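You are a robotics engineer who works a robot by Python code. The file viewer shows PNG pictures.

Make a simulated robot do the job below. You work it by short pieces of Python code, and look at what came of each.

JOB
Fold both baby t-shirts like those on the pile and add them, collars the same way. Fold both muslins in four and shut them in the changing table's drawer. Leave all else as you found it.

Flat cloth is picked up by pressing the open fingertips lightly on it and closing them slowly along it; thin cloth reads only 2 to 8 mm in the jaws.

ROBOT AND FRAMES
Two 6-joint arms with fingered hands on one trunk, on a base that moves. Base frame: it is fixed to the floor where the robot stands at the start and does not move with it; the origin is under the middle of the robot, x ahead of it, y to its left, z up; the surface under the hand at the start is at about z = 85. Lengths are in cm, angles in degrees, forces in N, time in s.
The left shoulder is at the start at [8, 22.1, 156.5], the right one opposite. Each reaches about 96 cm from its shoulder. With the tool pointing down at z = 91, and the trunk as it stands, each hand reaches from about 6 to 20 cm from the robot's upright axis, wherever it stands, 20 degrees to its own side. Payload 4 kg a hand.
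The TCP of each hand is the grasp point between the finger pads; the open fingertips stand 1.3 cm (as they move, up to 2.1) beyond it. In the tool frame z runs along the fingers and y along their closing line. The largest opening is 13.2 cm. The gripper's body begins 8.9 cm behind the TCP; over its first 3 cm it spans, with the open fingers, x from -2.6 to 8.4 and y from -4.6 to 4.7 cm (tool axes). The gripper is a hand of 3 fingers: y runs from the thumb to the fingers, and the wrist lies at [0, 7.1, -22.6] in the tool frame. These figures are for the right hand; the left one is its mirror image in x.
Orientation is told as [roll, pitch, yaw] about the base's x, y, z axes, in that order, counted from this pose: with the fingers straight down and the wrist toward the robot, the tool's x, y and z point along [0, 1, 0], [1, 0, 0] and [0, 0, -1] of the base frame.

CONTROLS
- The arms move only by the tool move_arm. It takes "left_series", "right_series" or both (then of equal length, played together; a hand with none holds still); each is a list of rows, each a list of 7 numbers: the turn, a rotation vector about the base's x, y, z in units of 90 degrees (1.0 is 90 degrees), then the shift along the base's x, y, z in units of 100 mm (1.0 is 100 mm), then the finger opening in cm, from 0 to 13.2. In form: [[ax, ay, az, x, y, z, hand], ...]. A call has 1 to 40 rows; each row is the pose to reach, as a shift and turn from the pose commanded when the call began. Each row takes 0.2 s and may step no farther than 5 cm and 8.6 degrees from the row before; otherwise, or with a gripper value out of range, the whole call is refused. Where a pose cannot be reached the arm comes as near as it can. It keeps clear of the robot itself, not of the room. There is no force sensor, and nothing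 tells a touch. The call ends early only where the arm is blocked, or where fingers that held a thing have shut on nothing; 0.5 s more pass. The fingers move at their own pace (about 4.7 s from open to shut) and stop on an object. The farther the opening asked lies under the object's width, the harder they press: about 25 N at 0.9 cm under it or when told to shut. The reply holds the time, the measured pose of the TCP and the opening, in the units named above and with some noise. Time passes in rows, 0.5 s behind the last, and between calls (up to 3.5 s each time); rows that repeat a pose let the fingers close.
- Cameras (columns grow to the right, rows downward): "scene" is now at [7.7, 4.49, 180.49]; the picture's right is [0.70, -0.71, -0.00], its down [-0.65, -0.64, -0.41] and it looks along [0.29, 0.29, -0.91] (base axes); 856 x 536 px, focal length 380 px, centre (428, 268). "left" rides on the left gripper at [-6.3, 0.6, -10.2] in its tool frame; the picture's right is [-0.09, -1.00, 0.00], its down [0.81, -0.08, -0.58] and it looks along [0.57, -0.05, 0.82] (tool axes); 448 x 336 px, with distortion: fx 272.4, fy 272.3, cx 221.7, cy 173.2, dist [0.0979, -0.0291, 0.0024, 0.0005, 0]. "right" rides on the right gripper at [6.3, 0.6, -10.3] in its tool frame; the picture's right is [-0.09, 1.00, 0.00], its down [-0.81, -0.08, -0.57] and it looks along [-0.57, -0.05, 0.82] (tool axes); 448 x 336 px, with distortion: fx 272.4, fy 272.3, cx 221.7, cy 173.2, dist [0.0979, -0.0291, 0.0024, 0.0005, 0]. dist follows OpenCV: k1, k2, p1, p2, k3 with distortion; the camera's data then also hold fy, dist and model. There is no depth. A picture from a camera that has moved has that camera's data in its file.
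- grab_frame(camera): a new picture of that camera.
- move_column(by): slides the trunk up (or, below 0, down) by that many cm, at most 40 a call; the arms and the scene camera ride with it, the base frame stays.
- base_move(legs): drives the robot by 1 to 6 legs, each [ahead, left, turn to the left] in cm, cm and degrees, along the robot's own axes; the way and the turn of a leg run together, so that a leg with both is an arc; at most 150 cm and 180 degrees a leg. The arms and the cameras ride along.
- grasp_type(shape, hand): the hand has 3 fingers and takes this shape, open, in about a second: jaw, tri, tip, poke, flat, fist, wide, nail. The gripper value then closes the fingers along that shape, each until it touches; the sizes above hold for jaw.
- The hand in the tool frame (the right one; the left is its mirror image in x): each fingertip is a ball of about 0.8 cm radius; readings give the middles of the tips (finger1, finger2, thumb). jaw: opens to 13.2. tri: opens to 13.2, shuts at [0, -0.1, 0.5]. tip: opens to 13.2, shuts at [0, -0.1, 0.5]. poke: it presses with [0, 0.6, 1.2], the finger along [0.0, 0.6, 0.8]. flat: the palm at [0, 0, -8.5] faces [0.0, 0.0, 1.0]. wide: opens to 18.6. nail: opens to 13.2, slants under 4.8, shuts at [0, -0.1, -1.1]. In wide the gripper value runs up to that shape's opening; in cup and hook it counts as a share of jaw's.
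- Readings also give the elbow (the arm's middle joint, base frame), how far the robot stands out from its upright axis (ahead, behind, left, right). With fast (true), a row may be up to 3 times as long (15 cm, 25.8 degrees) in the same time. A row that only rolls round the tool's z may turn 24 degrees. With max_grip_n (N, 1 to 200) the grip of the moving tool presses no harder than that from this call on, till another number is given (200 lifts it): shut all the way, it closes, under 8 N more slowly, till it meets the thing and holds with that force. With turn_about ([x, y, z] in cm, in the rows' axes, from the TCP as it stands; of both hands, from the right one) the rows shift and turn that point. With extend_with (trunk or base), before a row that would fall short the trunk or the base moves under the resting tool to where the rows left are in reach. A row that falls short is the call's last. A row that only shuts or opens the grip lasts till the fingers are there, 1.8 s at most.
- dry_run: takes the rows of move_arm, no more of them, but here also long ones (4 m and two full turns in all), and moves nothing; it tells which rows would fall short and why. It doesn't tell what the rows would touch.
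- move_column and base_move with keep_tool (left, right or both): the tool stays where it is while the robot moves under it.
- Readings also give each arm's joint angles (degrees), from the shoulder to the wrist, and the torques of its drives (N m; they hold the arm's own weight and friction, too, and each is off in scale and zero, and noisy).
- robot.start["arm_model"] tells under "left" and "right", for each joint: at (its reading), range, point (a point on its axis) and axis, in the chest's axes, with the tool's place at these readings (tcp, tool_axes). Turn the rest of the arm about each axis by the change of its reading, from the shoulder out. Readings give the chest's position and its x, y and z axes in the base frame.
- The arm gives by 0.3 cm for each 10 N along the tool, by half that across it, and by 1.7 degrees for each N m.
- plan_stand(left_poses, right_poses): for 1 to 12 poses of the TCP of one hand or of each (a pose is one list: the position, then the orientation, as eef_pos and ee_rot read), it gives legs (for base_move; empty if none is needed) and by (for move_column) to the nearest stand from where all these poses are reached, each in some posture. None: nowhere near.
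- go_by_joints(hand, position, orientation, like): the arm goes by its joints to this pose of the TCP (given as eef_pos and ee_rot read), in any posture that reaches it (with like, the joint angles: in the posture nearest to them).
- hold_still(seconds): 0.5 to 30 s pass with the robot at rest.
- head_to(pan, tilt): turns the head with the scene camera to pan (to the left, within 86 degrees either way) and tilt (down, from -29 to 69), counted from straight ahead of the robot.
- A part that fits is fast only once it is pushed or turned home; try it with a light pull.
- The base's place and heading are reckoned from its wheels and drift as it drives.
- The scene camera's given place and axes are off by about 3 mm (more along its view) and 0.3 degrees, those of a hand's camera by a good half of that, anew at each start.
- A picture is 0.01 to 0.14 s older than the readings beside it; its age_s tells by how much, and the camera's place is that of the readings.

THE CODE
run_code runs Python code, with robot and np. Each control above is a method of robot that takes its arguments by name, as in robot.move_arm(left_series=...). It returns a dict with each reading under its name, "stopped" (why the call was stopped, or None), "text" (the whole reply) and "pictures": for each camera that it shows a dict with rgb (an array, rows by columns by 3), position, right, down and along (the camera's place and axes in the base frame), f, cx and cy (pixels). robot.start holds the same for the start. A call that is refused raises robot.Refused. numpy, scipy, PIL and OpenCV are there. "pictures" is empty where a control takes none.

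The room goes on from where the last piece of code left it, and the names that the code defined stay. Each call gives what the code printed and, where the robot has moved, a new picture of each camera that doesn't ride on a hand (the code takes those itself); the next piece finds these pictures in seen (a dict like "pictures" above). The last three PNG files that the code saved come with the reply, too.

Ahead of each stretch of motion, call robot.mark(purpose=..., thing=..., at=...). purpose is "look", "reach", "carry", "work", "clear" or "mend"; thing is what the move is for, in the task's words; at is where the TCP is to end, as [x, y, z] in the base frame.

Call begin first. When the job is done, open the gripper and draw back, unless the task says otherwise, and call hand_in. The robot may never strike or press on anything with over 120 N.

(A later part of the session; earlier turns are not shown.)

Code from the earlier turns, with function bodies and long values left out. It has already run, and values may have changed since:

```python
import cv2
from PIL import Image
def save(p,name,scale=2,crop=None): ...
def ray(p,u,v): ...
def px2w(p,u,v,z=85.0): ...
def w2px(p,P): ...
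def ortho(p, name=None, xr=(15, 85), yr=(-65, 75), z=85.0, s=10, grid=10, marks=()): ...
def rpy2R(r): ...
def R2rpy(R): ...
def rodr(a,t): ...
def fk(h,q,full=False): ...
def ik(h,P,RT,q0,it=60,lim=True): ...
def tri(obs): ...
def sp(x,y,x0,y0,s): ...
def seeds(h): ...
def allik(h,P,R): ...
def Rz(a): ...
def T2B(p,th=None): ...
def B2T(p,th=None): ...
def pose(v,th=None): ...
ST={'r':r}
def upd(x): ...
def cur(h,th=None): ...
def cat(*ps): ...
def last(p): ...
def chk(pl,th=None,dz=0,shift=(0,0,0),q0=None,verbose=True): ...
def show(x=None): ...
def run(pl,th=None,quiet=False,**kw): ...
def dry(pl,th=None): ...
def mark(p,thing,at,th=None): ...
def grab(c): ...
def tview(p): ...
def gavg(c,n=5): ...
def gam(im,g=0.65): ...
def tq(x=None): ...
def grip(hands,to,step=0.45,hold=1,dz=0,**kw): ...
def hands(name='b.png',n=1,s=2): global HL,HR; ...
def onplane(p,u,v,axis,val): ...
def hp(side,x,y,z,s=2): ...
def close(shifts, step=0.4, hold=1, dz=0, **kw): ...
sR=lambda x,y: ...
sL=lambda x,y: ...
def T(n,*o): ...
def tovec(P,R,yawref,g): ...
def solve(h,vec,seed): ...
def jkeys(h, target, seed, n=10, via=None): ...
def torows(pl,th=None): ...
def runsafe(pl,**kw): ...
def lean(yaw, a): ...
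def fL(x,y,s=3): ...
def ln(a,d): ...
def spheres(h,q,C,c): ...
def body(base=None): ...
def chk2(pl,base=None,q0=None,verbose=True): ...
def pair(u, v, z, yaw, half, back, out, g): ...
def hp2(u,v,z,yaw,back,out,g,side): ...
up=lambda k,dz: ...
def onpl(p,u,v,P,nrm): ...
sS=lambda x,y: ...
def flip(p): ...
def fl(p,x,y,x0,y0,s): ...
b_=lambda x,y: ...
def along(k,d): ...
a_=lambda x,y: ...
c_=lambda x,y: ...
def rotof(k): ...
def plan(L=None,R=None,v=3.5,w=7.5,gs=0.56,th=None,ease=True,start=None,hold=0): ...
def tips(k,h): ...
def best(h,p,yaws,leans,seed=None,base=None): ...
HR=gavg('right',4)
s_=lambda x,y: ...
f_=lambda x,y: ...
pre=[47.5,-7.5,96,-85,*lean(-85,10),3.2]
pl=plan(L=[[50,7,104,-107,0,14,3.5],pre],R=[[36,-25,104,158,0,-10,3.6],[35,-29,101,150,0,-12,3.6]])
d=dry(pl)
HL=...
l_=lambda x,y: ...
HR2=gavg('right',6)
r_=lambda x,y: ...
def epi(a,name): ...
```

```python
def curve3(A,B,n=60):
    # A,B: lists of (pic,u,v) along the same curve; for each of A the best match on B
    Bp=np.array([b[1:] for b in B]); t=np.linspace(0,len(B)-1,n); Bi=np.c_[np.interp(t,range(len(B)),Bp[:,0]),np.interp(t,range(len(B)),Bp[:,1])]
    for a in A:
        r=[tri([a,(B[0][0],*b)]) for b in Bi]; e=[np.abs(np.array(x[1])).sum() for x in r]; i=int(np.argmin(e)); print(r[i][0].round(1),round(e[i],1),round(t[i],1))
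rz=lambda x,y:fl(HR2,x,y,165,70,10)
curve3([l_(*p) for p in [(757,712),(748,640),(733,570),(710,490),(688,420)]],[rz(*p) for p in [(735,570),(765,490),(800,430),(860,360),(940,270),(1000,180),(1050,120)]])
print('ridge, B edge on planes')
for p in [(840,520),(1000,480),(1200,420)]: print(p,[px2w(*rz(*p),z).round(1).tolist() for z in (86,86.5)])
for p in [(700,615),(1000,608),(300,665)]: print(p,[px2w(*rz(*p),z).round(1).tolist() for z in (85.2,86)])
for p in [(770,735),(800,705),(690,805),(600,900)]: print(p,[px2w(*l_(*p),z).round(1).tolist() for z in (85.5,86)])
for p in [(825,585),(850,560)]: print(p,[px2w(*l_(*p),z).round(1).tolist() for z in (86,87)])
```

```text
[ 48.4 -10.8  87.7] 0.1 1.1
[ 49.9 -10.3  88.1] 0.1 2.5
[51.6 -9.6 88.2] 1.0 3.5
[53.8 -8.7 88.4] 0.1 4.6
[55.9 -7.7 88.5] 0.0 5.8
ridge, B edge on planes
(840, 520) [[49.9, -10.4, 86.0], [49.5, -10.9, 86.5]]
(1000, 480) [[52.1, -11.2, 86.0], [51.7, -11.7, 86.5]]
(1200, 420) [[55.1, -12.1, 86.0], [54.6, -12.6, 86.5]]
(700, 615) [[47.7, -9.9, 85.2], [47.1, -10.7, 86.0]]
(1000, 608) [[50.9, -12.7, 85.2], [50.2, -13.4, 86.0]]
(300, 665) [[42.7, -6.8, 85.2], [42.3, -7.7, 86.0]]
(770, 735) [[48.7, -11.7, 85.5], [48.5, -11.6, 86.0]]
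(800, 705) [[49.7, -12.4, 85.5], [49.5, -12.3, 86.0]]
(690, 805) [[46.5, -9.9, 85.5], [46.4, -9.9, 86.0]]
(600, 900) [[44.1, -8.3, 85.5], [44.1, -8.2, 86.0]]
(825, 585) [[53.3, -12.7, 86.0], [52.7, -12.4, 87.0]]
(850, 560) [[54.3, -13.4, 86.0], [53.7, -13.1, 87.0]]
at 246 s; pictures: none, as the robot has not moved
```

```python
for yw,l,b in((-80,22,8),(-85,22,10),(-90,22,10),(-95,22,10)):
    lv_=np.array(ln(l,yw))+np.array(ln(b,yw-90))
    k=[50.3,-9.8,88.6,yw,*lv_,3.6]; q,e=solve('left',k,ST['r']['left_joint angles']); print(yw,q.round(),round(e,2),tips(k,'left').tolist())
yw=-88; lv_=np.array(ln(22,yw))+np.array(ln(10,yw-90))
G=[50.3,-9.9,88.6,yw,*lv_,3.6]
pl=plan(L=[[49.7,-10.3,92.5,yw,*(lv_*.85),3.6],G],v=2.5); chk2(pl); d=dry(pl)
```

```text
-80 [ -31.   26.    0.   43.  -49. -108.  -44.] 0.0 [[52.0, -11.8, 87.3], [49.6, -12.1, 87.0], [49.8, -7.3, 89.2]]
-85 [ -32.   21.    0.   49.  -53. -105.  -47.] 0.0 [[51.8, -11.9, 87.4], [49.5, -12.1, 87.0], [50.1, -7.3, 89.2]]
-90 [ -32.   19.    0.   53.  -55. -103.  -51.] 0.0 [[51.7, -12.1, 87.4], [49.3, -12.0, 87.0], [50.3, -7.2, 89.2]]
-95 [ -33.   16.    0.   57.  -57. -100.  -54.] 0.0 [[51.5, -12.2, 87.4], [49.1, -11.9, 87.0], [50.5, -7.2, 89.2]]
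left 8 rows; bad [] err 0.0 min [ -32.    7.   52.  -54. -110.  -75.] max [ -17.   20.   91.  -32. -104.  -49.] step 9.0
  gap (np.float64(3.0), 7, 'wrist', 'thumb') rightmost (np.float64(-56.6), 7, 'elbow') lowest (np.float64(95.1), 7, 'cam')
every row is in reach
left fingertips at the last pose, as now bent (base frame): [[50.4, 6.3, 87.1], [52.6, 7.1, 87.5], [49.6, 10.8, 89.2]]
at 246 s; pictures: scene
```

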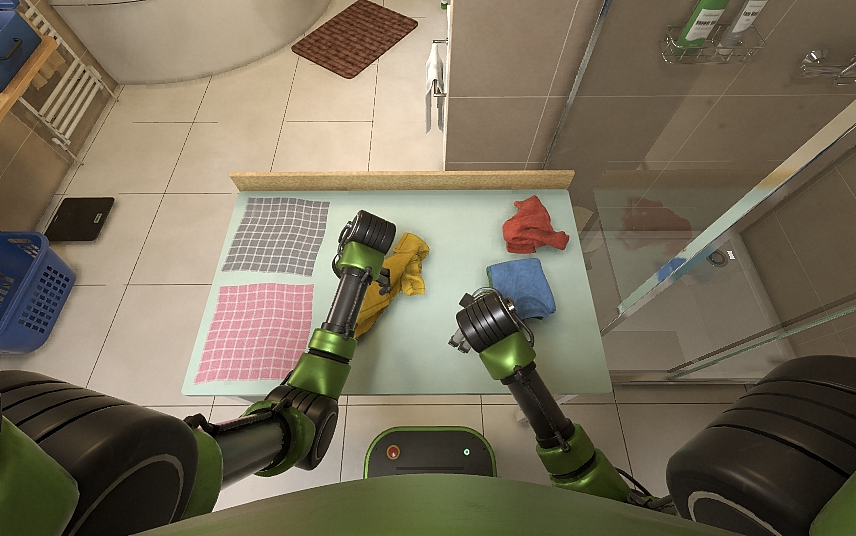

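```python
G=[50.3,-10.1,88.6,yw,*lv_,3.6]
pl=plan(L=[[49.7,-10.6,92.5,yw,*(lv_*.85),3.6],G],R=[[34,-32,101,150,0,-12,3.6],[33,-34,101,150,0,-12,3.6]],v=2.5); chk2(pl)
run(pl); tq(); hands('h.png',3); save(flip(HL),'l.png',3); save(gam(flip(HR),.8),'r.png',3)
```

```text
left 8 rows; bad [] err 0.0 min [ -33.    7.   51.  -54. -110.  -75.] max [ -17.   20.   91.  -32. -104.  -49.] step 9.0
right 8 rows; bad [] err 0.0 min [ -32.  -25.  124.  -25.  -81. -124.] max [ -23.  -19.  129.  -22.  -76. -117.] step 2.0
  gap (np.float64(5.2), 3, 'wrist', 'box') rightmost (np.float64(-57.1), 7, 'elbow') lowest (np.float64(95.1), 7, 'cam')
t 249.3 stopped: None chest [ -0.6 -21.3 155. ]
  left [ 50.39 -10.07  88.63 -87.97  -9.28 -22.46] w 3.53 q [-32.7, 19.7, 0.0, 51.9, -54.2, -104.6, -48.8]
  right [ 33.05 -34.03 101.02 150.05   0.   -12.08] w 3.46 q [-22.8, -25.7, 0.0, 129.3, -21.6, -75.2, -123.6]
    left tq [1.2, 12.5, 0.5, 8.22, -0.72, -0.71, 0.07] tips [[-1.18, 2.62, 0.52], [1.16, 2.62, 0.46], [0.0, -2.63, 0.37]]
    right tq [-0.61, 0.47, -0.28, 8.29, -0.29, 0.31, 0.02] tips [[1.19, 2.59, 0.58], [-1.18, 2.59, 0.48], [0.01, -2.73, 0.4]]
at 249 s; pictures: scene, h.png, l.png, r.png
```

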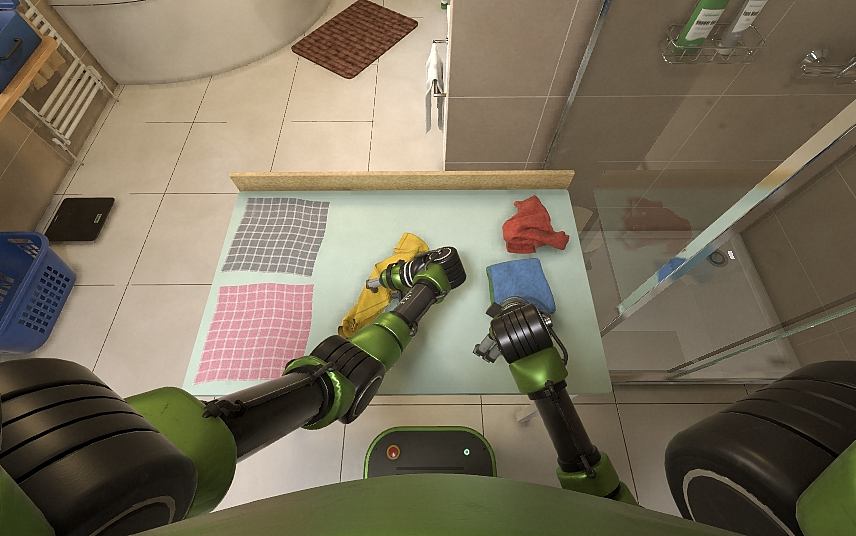

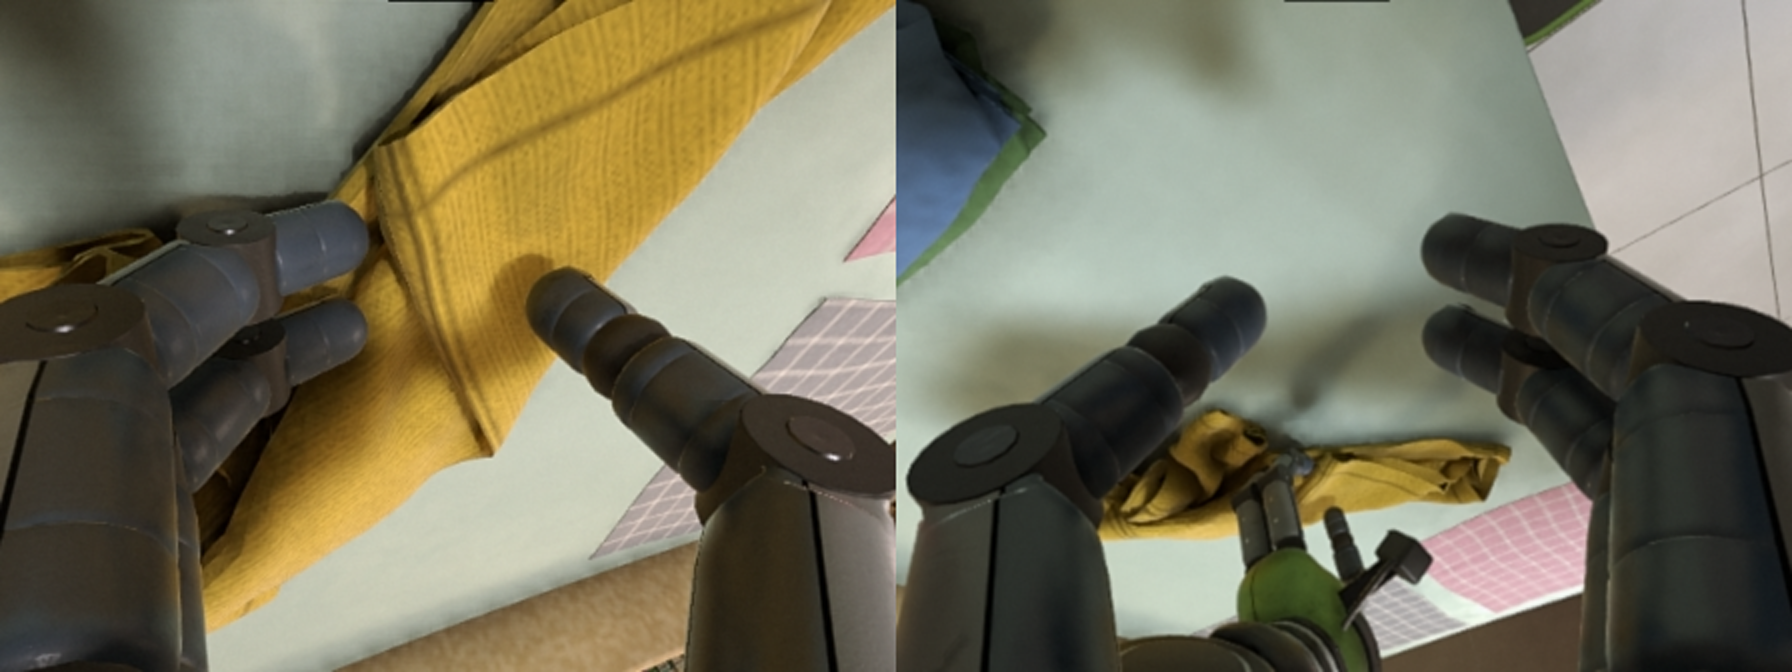

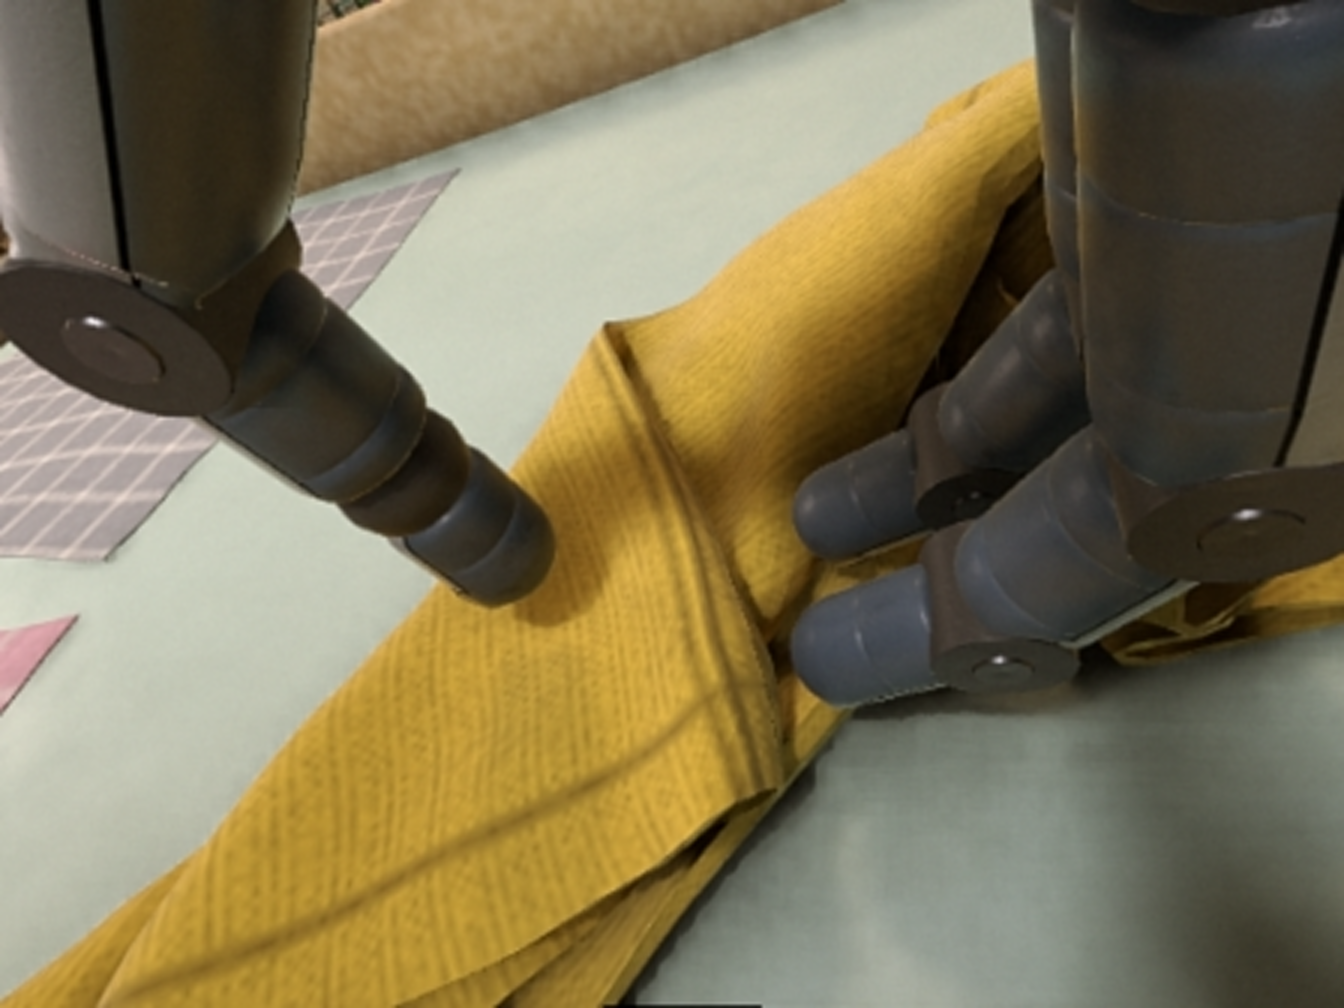

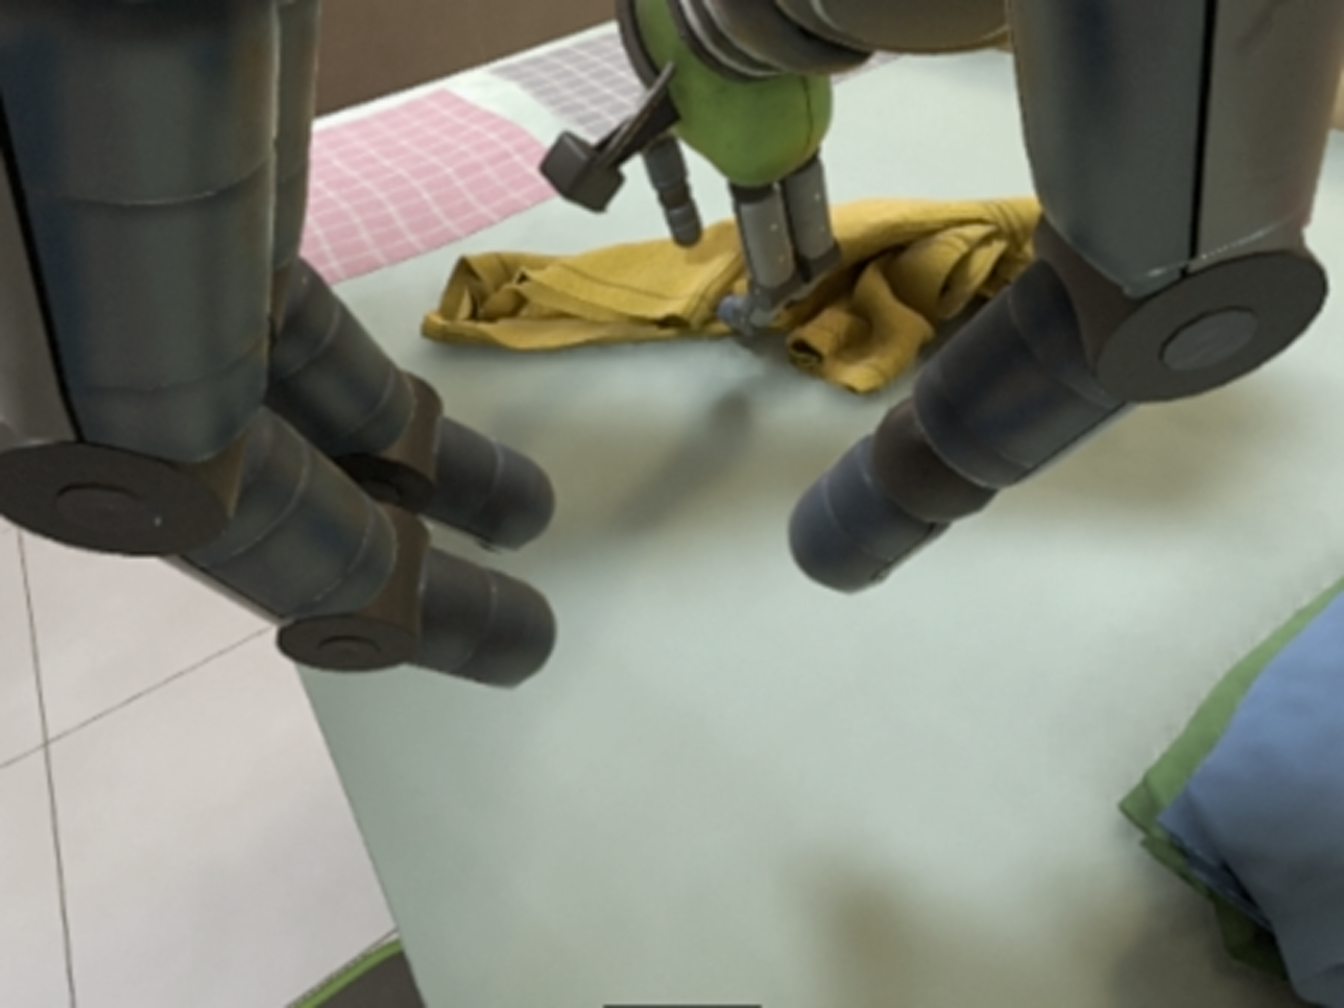

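```python
G2=[50.0,-8.3,88.5,yw,*lv_,3.0]
run(plan(L=[G2],v=0.8,gs=0.35)); tq(); HL=gavg('left',2); save(flip(HL),'l.png',3)
```

```text
t 250.4 stopped: None chest [ -0.6 -21.3 155. ]
  left [ 49.93  -8.27  88.52 -87.97  -9.28 -22.46] w 3.1 q [-31.2, 17.1, 0.0, 55.7, -55.2, -104.0, -50.7]
  right [ 33.03 -34.02 101.02 150.05   0.   -12.08] w 3.46 q [-22.8, -25.7, 0.0, 129.3, -21.6, -75.2, -123.6]
    left tq [0.75, 11.67, 0.38, 7.99, -0.76, -0.66, 0.04] tips [[-1.31, 2.24, 0.49], [1.19, 2.35, 0.52], [-0.03, -2.37, 0.35]]
    right tq [-0.43, 0.24, 0.31, 7.94, -0.31, 0.36, -0.05] tips [[1.19, 2.59, 0.58], [-1.18, 2.59, 0.48], [0.01, -2.73, 0.4]]
at 250 s; pictures: scene, l.png
```

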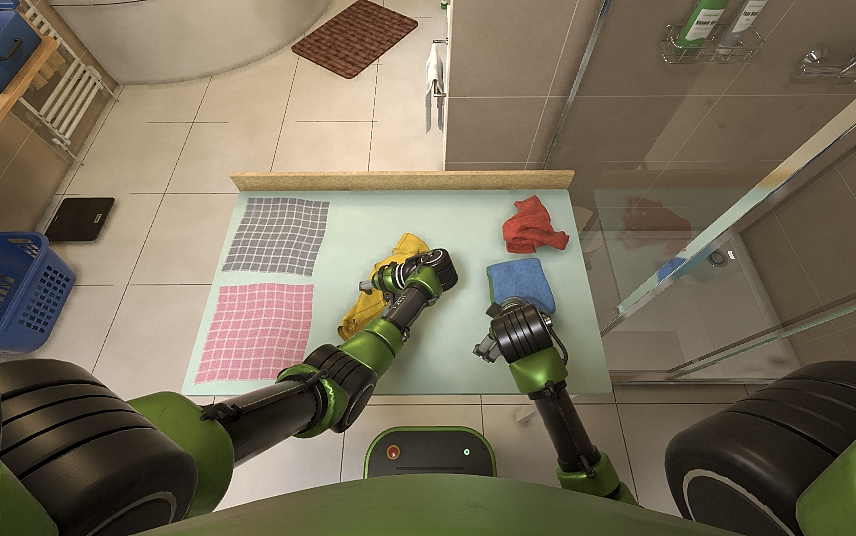

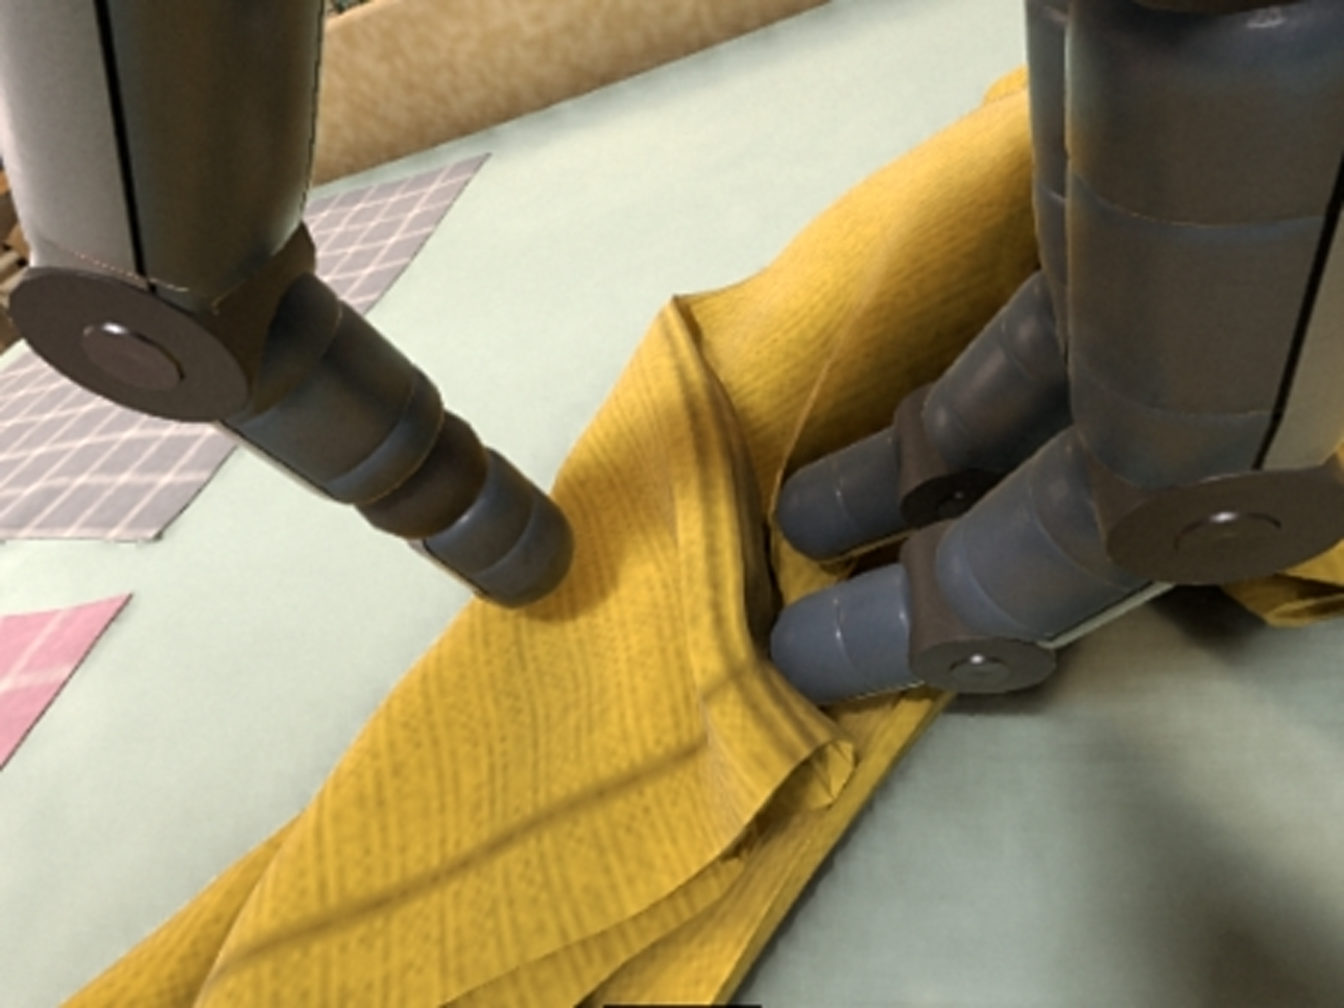

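```python
close(dict(left=(-0.3,0.2)),step=0.45,dz=0.25); tq(); HL=gavg('left',2); save(flip(HL),'l.png',3)
```

```text
t 253.6 stopped: None chest [ -0.6 -21.3 155. ]
  left [ 49.68  -8.03  88.73 -87.97  -9.28 -22.46] w 0.76 q [-31.1, 16.2, 0.0, 57.3, -55.4, -104.4, -51.3]
  right [ 33.04 -34.02 101.02 150.05   0.   -12.08] w 3.46 q [-22.8, -25.7, 0.0, 129.3, -21.6, -75.3, -123.6]
    left tq [0.92, 11.48, 0.66, 8.53, -0.77, -0.63, 0.1] tips [[-1.2, 0.77, 0.36], [1.15, 0.51, 0.25], [0.04, -0.6, 0.1]]
    right tq [-0.47, 0.28, -0.55, 8.05, -0.25, 0.41, 0.09] tips [[1.19, 2.59, 0.58], [-1.18, 2.59, 0.48], [0.01, -2.73, 0.4]]
at 254 s; pictures: scene, l.png
```

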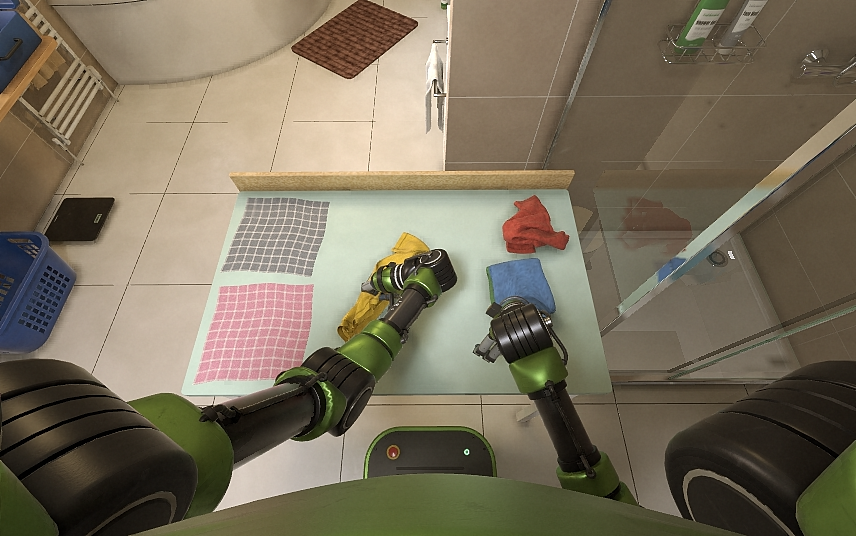

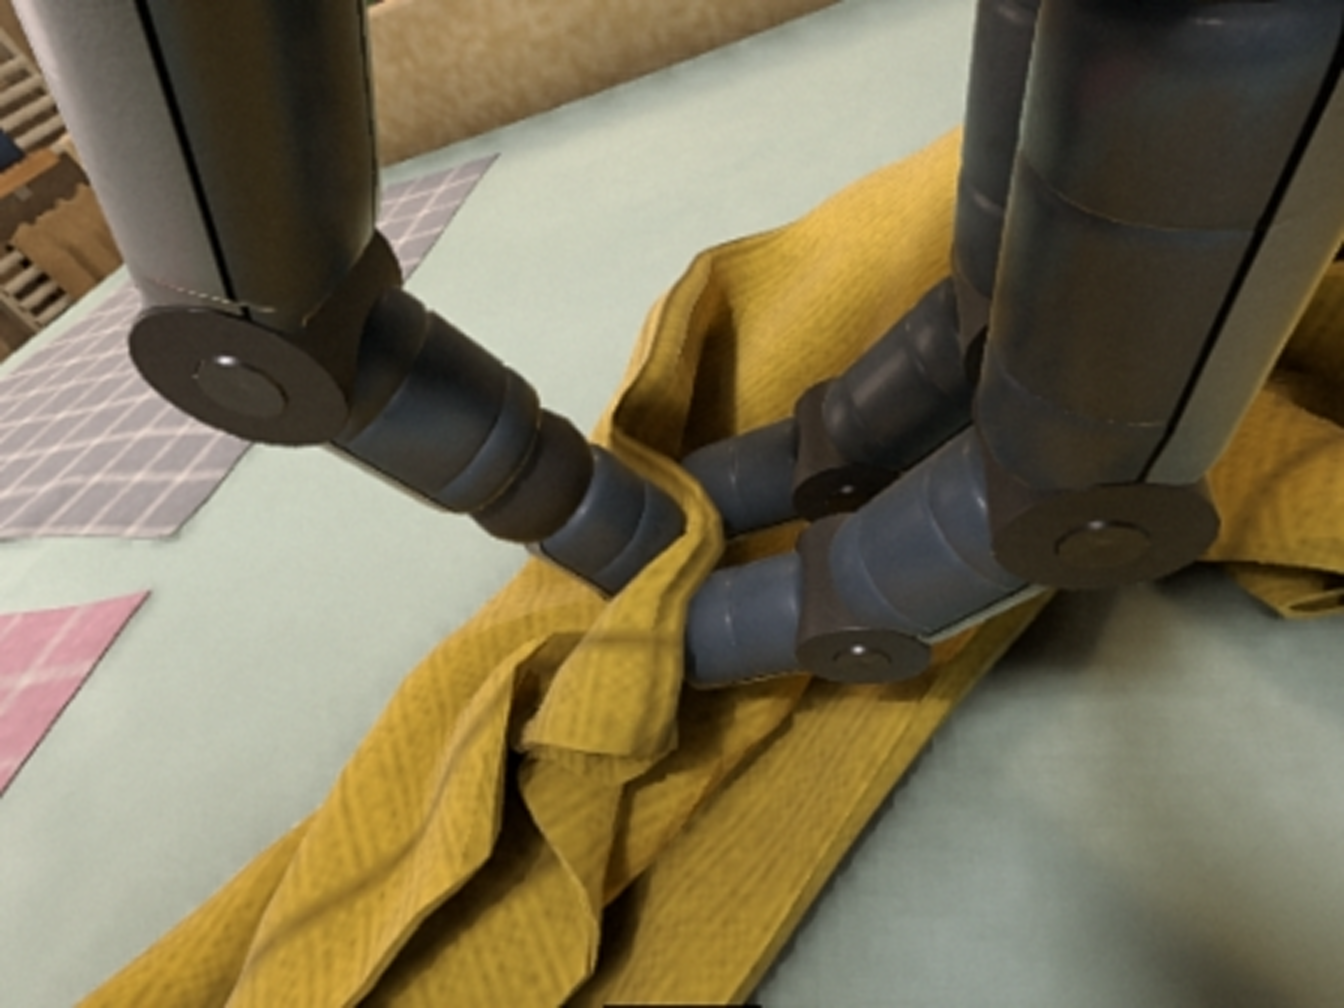

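```python
L_=[[50,-7,94,-97,-8,-12,0],[52,-1,97,-120,-3,4,0],[54,5,94,-140,3,15,0]]
pl=plan(L=L_,v=3); chk2(pl); d=dry(pl)
if 'would fall short' not in d['text']:
    mark('work','yellow t-shirt: open it out',L_[-1])
    run(pl)
    S=gavg('scene',6); save(S,'s.png',6,crop=(310,210,460,360)); hands('h.png',3); save(gam(flip(HR),.8),'r.png',3)
```

```text
left 11 rows; bad [] err 0.0 min [ -30.    4.   64.  -55. -104. -143.] max [  8.  14.  96.  -8. -66. -57.] step 12.0
  gap (np.float64(10.1), 0, 'wrist', 'thumb') rightmost (np.float64(-57.3), 0, 'elbow') lowest (np.float64(96.9), 0, 'cam')
every row is in reach
left fingertips at the last pose, as now bent (base frame): [[47.4, 23.5, 93.7], [49.5, 22.5, 94.0], [49.1, 24.1, 93.8]]
t 257.2 stopped: None chest [ -0.6 -21.2 155. ]
  left [  53.9     4.96   93.99 -139.87    3.     15.15] w 0.68 q [8.0, 6.8, 0.0, 88.0, -8.5, -66.7, -142.7]
  right [ 33.04 -33.97 101.03 150.06  -0.08 -12.03] w 3.46 q [-22.8, -25.7, 0.0, 129.3, -21.6, -75.3, -123.6]
at 257 s; pictures: scene, s.png, h.png, r.png
```

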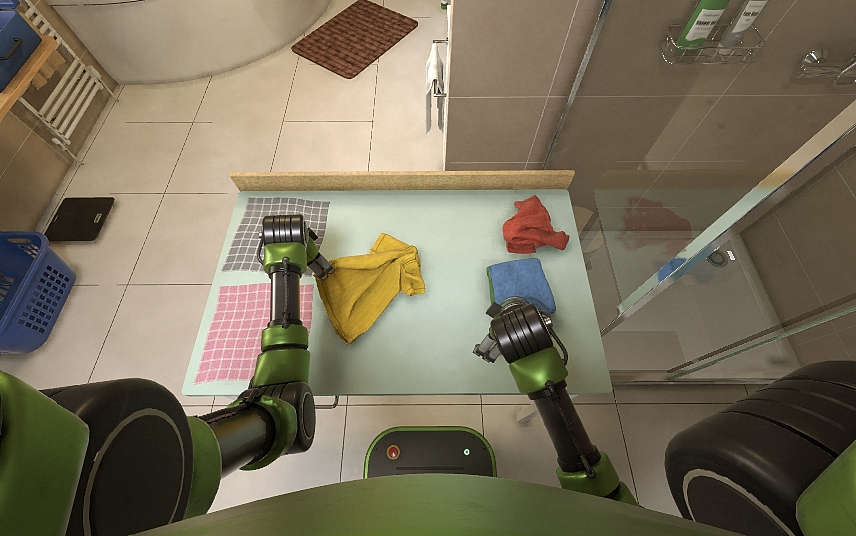

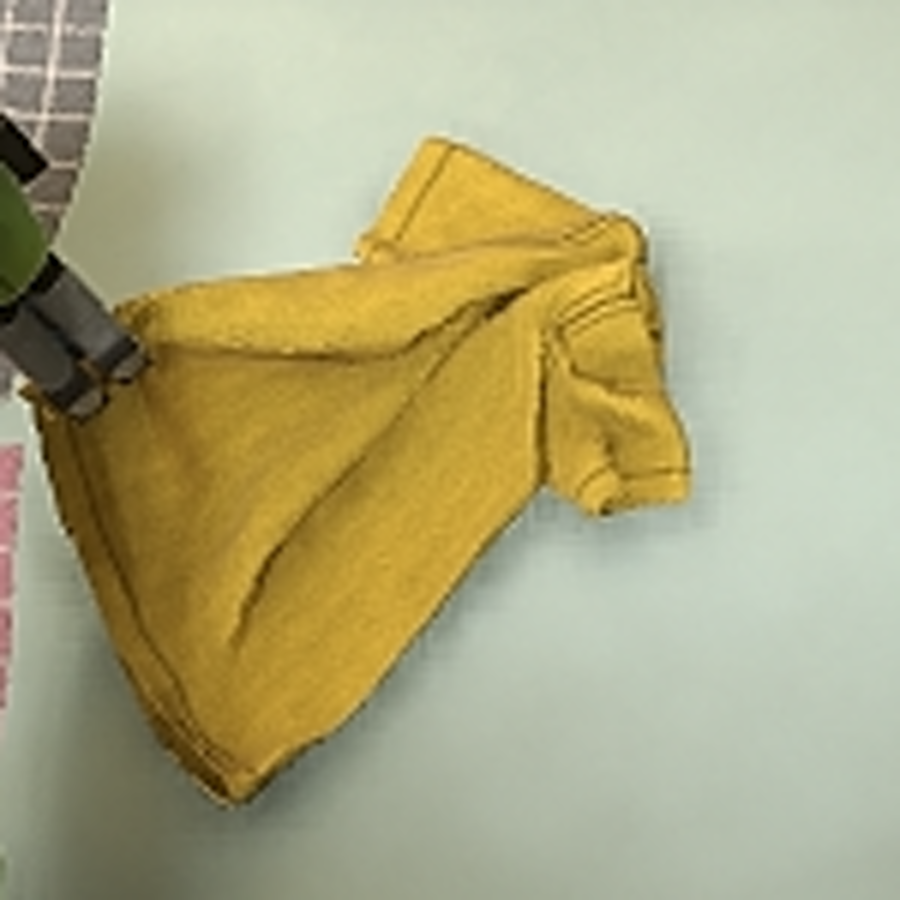

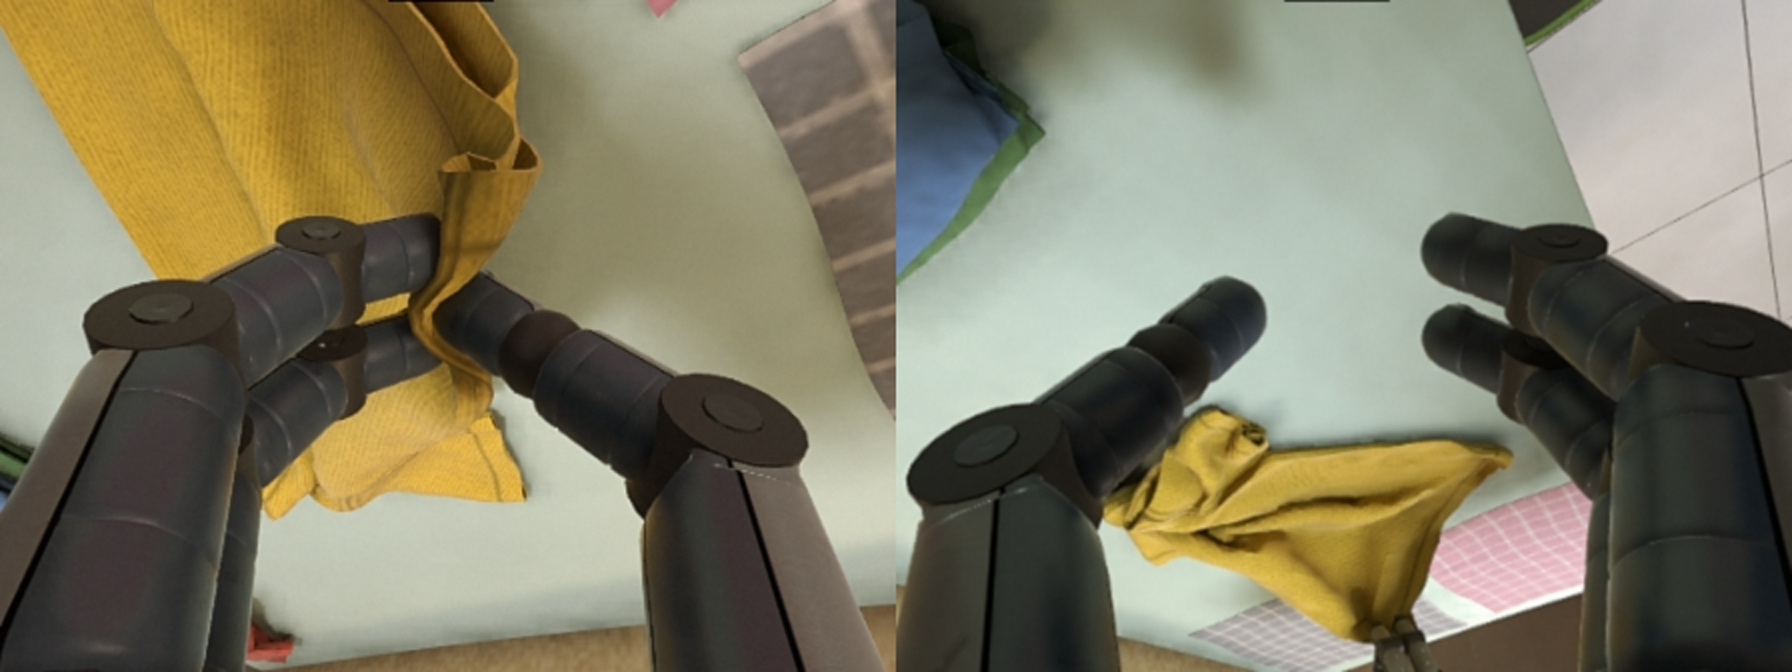

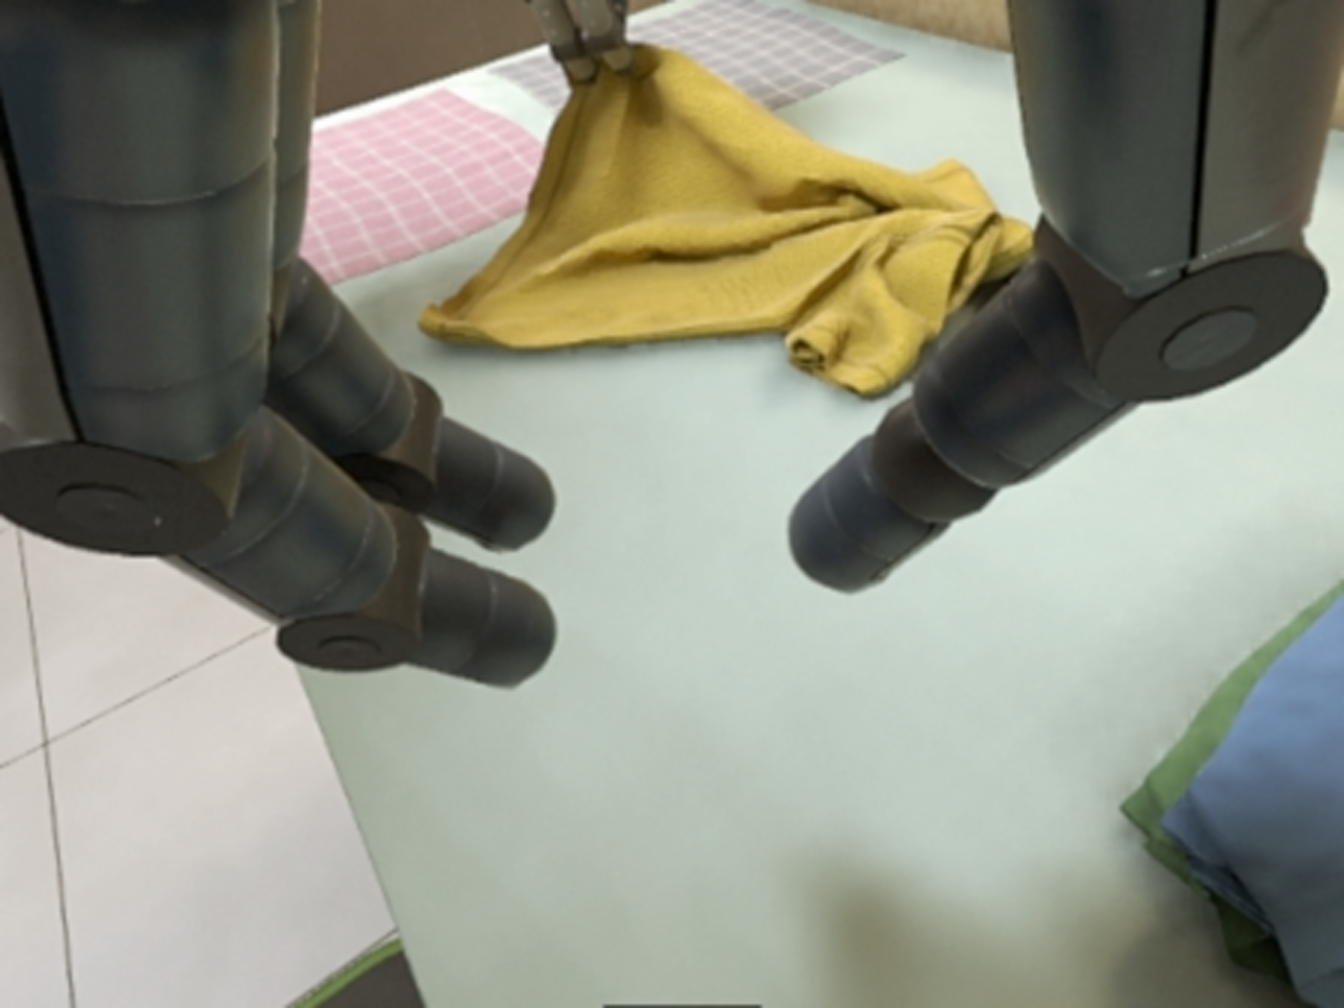

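```python
s_=lambda x,y:(S,*sp(x,y,310,210,6)); r_=lambda x,y:fl(HR,x,y,0,0,3)
T('B',s_(238,803),r_(420,322)); T('seam',s_(335,738),r_(520,347)); T('arm',s_(545,482),r_(785,335))
for p in [(238,803),(300,755),(335,738),(400,650),(170,745),(120,660)]: print(p,px2w(*s_(*p),86).round(1))
for Lk in ([54,7,97,-135,5,30,0],[54,7,97,-150,0,32,0]):
  for Rk in ([40.5,-2.5,86.2,60,0,0,3.4],[40.5,-2.5,86.2,75,0,0,3.4],[39.5,-2.6,86.2,125,0,0,3.4],[39.2,-2.2,86.2,165,0,0,3.4]):
    print(Lk,Rk); pl=plan(L=[Lk],R=[Rk]); chk2(pl)
```

```text
B [36.8 -1.9 87.3] [array([ 0. , -0.3]), array([ 0.5, -0.3])]
seam [40.2 -5.5 85.7] [array([ 0.1, -1. ]), array([ 1.3, -1. ])]
arm [ 51.7 -14.   85.5] [array([-0.4,  1.1]), array([-1.8,  1.1])]
(238, 803) [37.1 -1.7 86. ]
(300, 755) [39.1 -4.1 86. ]
(335, 738) [39.9 -5.5 86. ]
(400, 650) [43.8 -8.1 86. ]
(170, 745) [39.6  1.4 86. ]
(120, 660) [43.5  4.  86. ]
[54, 7, 97, -135, 5, 30, 0] [40.5, -2.5, 86.2, 60, 0, 0, 3.4]
left 14 rows; bad [] err 0.0 min [   9.    7.   85.   -8.  -75. -146.] max [  17.   12.   87.    7.  -67. -143.] step 1.0
right 14 rows; bad [11, 12, 13] err 3.5 min [ -52.  -23.   21.  -34. -113. -117.] max [-27.  42. 127.  -5. -79.  -7.] step 22.0
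  gap (np.float64(0.6), 13, 'fore', 'wrist') rightmost (np.float64(-57.2), 0, 'elbow') lowest (np.float64(95.5), 11, 'palm')
[54, 7, 97, -135, 5, 30, 0] [40.5, -2.5, 86.2, 75, 0, 0, 3.4]
left 12 rows; bad [] err 0.0 min [   9.    7.   85.   -8.  -75. -146.] max [  17.   12.   87.    7.  -67. -143.] step 2.0
right 12 rows; bad [10, 11] err 2.9 min [ -54.  -23.   27.  -34. -110. -117.] max [-27.  39. 126. -13. -79. -20.] step 25.0
  gap (np.float64(0.2), 11, 'fore', 'wrist') rightmost (np.float64(-57.2), 0, 'elbow') lowest (np.float64(95.4), 9, 'palm')
[54, 7, 97, -135, 5, 30, 0] [39.5, -2.6, 86.2, 125, 0, 0, 3.4]
left 12 rows; bad [] err 0.0 min [   9.    7.   85.   -8.  -75. -146.] max [  17.   12.   87.    7.  -67. -143.] step 2.0
right 12 rows; bad [] err 0.0 min [ -59.  -23.   24.  -37.  -93. -119.] max [-27.  38. 127. -24. -77. -55.] step 15.0
  gap (np.float64(0.4), 11, 'fore', 'wrist') rightmost (np.float64(-57.3), 0, 'elbow') lowest (np.float64(93.9), 11, 'palm')
[54, 7, 97, -135, 5, 30, 0] [39.2, -2.2, 86.2, 165, 0, 0, 3.4]
left 12 rows; bad [] err 0.0 min [   9.    7.   85.   -8.  -75. -146.] max [  17.   12.   87.    7.  -67. -143.] step 2.0
right 12 rows; bad [] err 0.0 min [ -60.  -24.   50.  -42.  -79. -121.] max [-27.  23. 127. -24. -67. -91.] step 11.0
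  gap (np.float64(1.7), 11, 'fore', 'wrist') rightmost (np.float64(-57.4), 0, 'elbow') lowest (np.float64(93.9), 11, 'palm')
[54, 7, 97, -150, 0, 32, 0] [40.5, -2.5, 86.2, 60, 0, 0, 3.4]
left 14 rows; bad [] err 0.0 min [   9.    7.   87.   -7.  -67. -164.] max [  21.    8.   88.   20.  -66. -144.] step 2.0
right 14 rows; bad [11, 12, 13] err 3.5 min [ -52.  -23.   21.  -34. -113. -117.] max [-27.  42. 127.  -5. -79.  -7.] step 22.0
  gap (np.float64(1.7), 13, 'fore', 'wrist') rightmost (np.float64(-57.2), 0, 'elbow') lowest (np.float64(95.5), 11, 'palm')
[54, 7, 97, -150, 0, 32, 0] [40.5, -2.5, 86.2, 75, 0, 0, 3.4]
left 12 rows; bad [] err 0.0 min [   9.    7.   87.   -7.  -67. -164.] max [  21.    8.   88.   20.  -66. -144.] step 3.0
right 12 rows; bad [10, 11] err 2.9 min [ -54.  -23.   27.  -34. -110. -117.] max [-27.  39. 126. -13. -79. -20.] step 25.0
  gap (np.float64(1.1), 11, 'fore', 'wrist') rightmost (np.float64(-57.2), 0, 'elbow') lowest (np.float64(95.4), 9, 'palm')
[54, 7, 97, -150, 0, 32, 0] [39.5, -2.6, 86.2, 125, 0, 0, 3.4]
left 12 rows; bad [] err 0.0 min [   9.    7.   87.   -7.  -67. -164.] max [  21.    8.   88.   20.  -66. -144.] step 3.0
right 12 rows; bad [] err 0.0 min [ -59.  -23.   24.  -37.  -93. -119.] max [-27.  38. 127. -24. -77. -55.] step 15.0
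  gap (np.float64(1.1), 11, 'fore', 'wrist') rightmost (np.float64(-57.3), 0, 'elbow') lowest (np.float64(93.9), 11, 'palm')
[54, 7, 97, -150, 0, 32, 0] [39.2, -2.2, 86.2, 165, 0, 0, 3.4]
left 12 rows; bad [] err 0.0 min [   9.    7.   87.   -7.  -67. -164.] max [  21.    8.   88.   20.  -66. -144.] step 3.0
right 12 rows; bad [] err 0.0 min [ -60.  -24.   50.  -42.  -79. -121.] max [-27.  23. 127. -24. -67. -91.] step 11.0
  gap (np.float64(2.5), 11, 'fore', 'wrist') rightmost (np.float64(-57.4), 0, 'elbow') lowest (np.float64(93.9), 11, 'palm')
at 257 s; pictures: none, as the robot has not moved
```

```python
Lk=[54,6,95,-145,0,46,0]
G=[39.2,-1.5,86.2,145,0,0,3.6]
pre=[38.7,-1.8,91.5,145,0,-3,3.6]
pl=plan(L=[[54,5.5,94.5,-143,1,36,0],Lk],R=[[35,-14,98,147,0,-8,3.6],pre]); chk2(pl); chk2(plan(L=[Lk],R=[G],start=last(pl))); d=dry(pl)
if 'would fall short' not in d['text']:
    mark('reach','yellow t-shirt right hem corner',G)
    run(pl); HR=gavg('right',3)
def showtips(p,k,h,name):
    im=cv2.resize(gam(flip(p),.8).copy(),None,fx=3,fy=3,interpolation=cv2.INTER_CUBIC)
    for t in tips(k,h):
        x,y=w2px(p,t-[0,0,.3]); cv2.circle(im,(int((447-x)*3),int((335-y)*3)),30,(255,0,0),2)
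    Image.fromarray(im).save(name)
showtips(HR,G,'right','r.png')
```

```text
left 12 rows; bad [] err 0.0 min [   9.    7.   76.   -6.  -67. -164.] max [  25.   11.   87.   32.  -66. -144.] step 5.0
right 12 rows; bad [] err 0.0 min [ -60.  -24.   60.  -38.  -93. -120.] max [-27.  23. 128. -24. -78. -81.] step 10.0
  gap (np.float64(-0.7), 11, 'fore', 'wrist') rightmost (np.float64(-57.5), 0, 'elbow') lowest (np.float64(96.9), 11, 'cam')
left 2 rows; bad [] err 0.0 min [  25.   11.   76.   32.  -67. -164.] max [  25.   11.   76.   32.  -67. -164.] step 0.0
right 2 rows; bad [] err 0.0 min [-60.  26.  36. -41. -82. -77.] max [-60.  32.  50. -40. -77. -72.] step 14.0
  gap (np.float64(-0.1), 0, 'fore', 'wrist') rightmost (np.float64(-49.4), 0, 'upper') lowest (np.float64(93.9), 1, 'palm')
every row is in reach
left fingertips at the last pose, as now bent (base frame): [[47.2, 24.4, 94.4], [49.1, 23.7, 95.8], [48.8, 25.0, 94.8]]
right fingertips at the last pose, as now bent (base frame): [[34.0, 11.4, 91.0], [34.6, 13.8, 91.2], [39.5, 11.3, 91.0]]
t 260.3 stopped: None chest [ -0.5 -21.  155. ]
  left [  54.04    6.04   94.97 -145.27   -0.01   45.8 ] w 0.68 q [24.7, 10.6, 0.0, 77.2, 31.8, -67.0, -163.7]
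  right [ 38.67  -1.72  91.47 144.56   0.38  -3.09] w 3.46 q [-60.2, 22.2, 0.0, 61.8, -38.1, -86.6, -80.7]
at 260 s; pictures: scene, r.png
```

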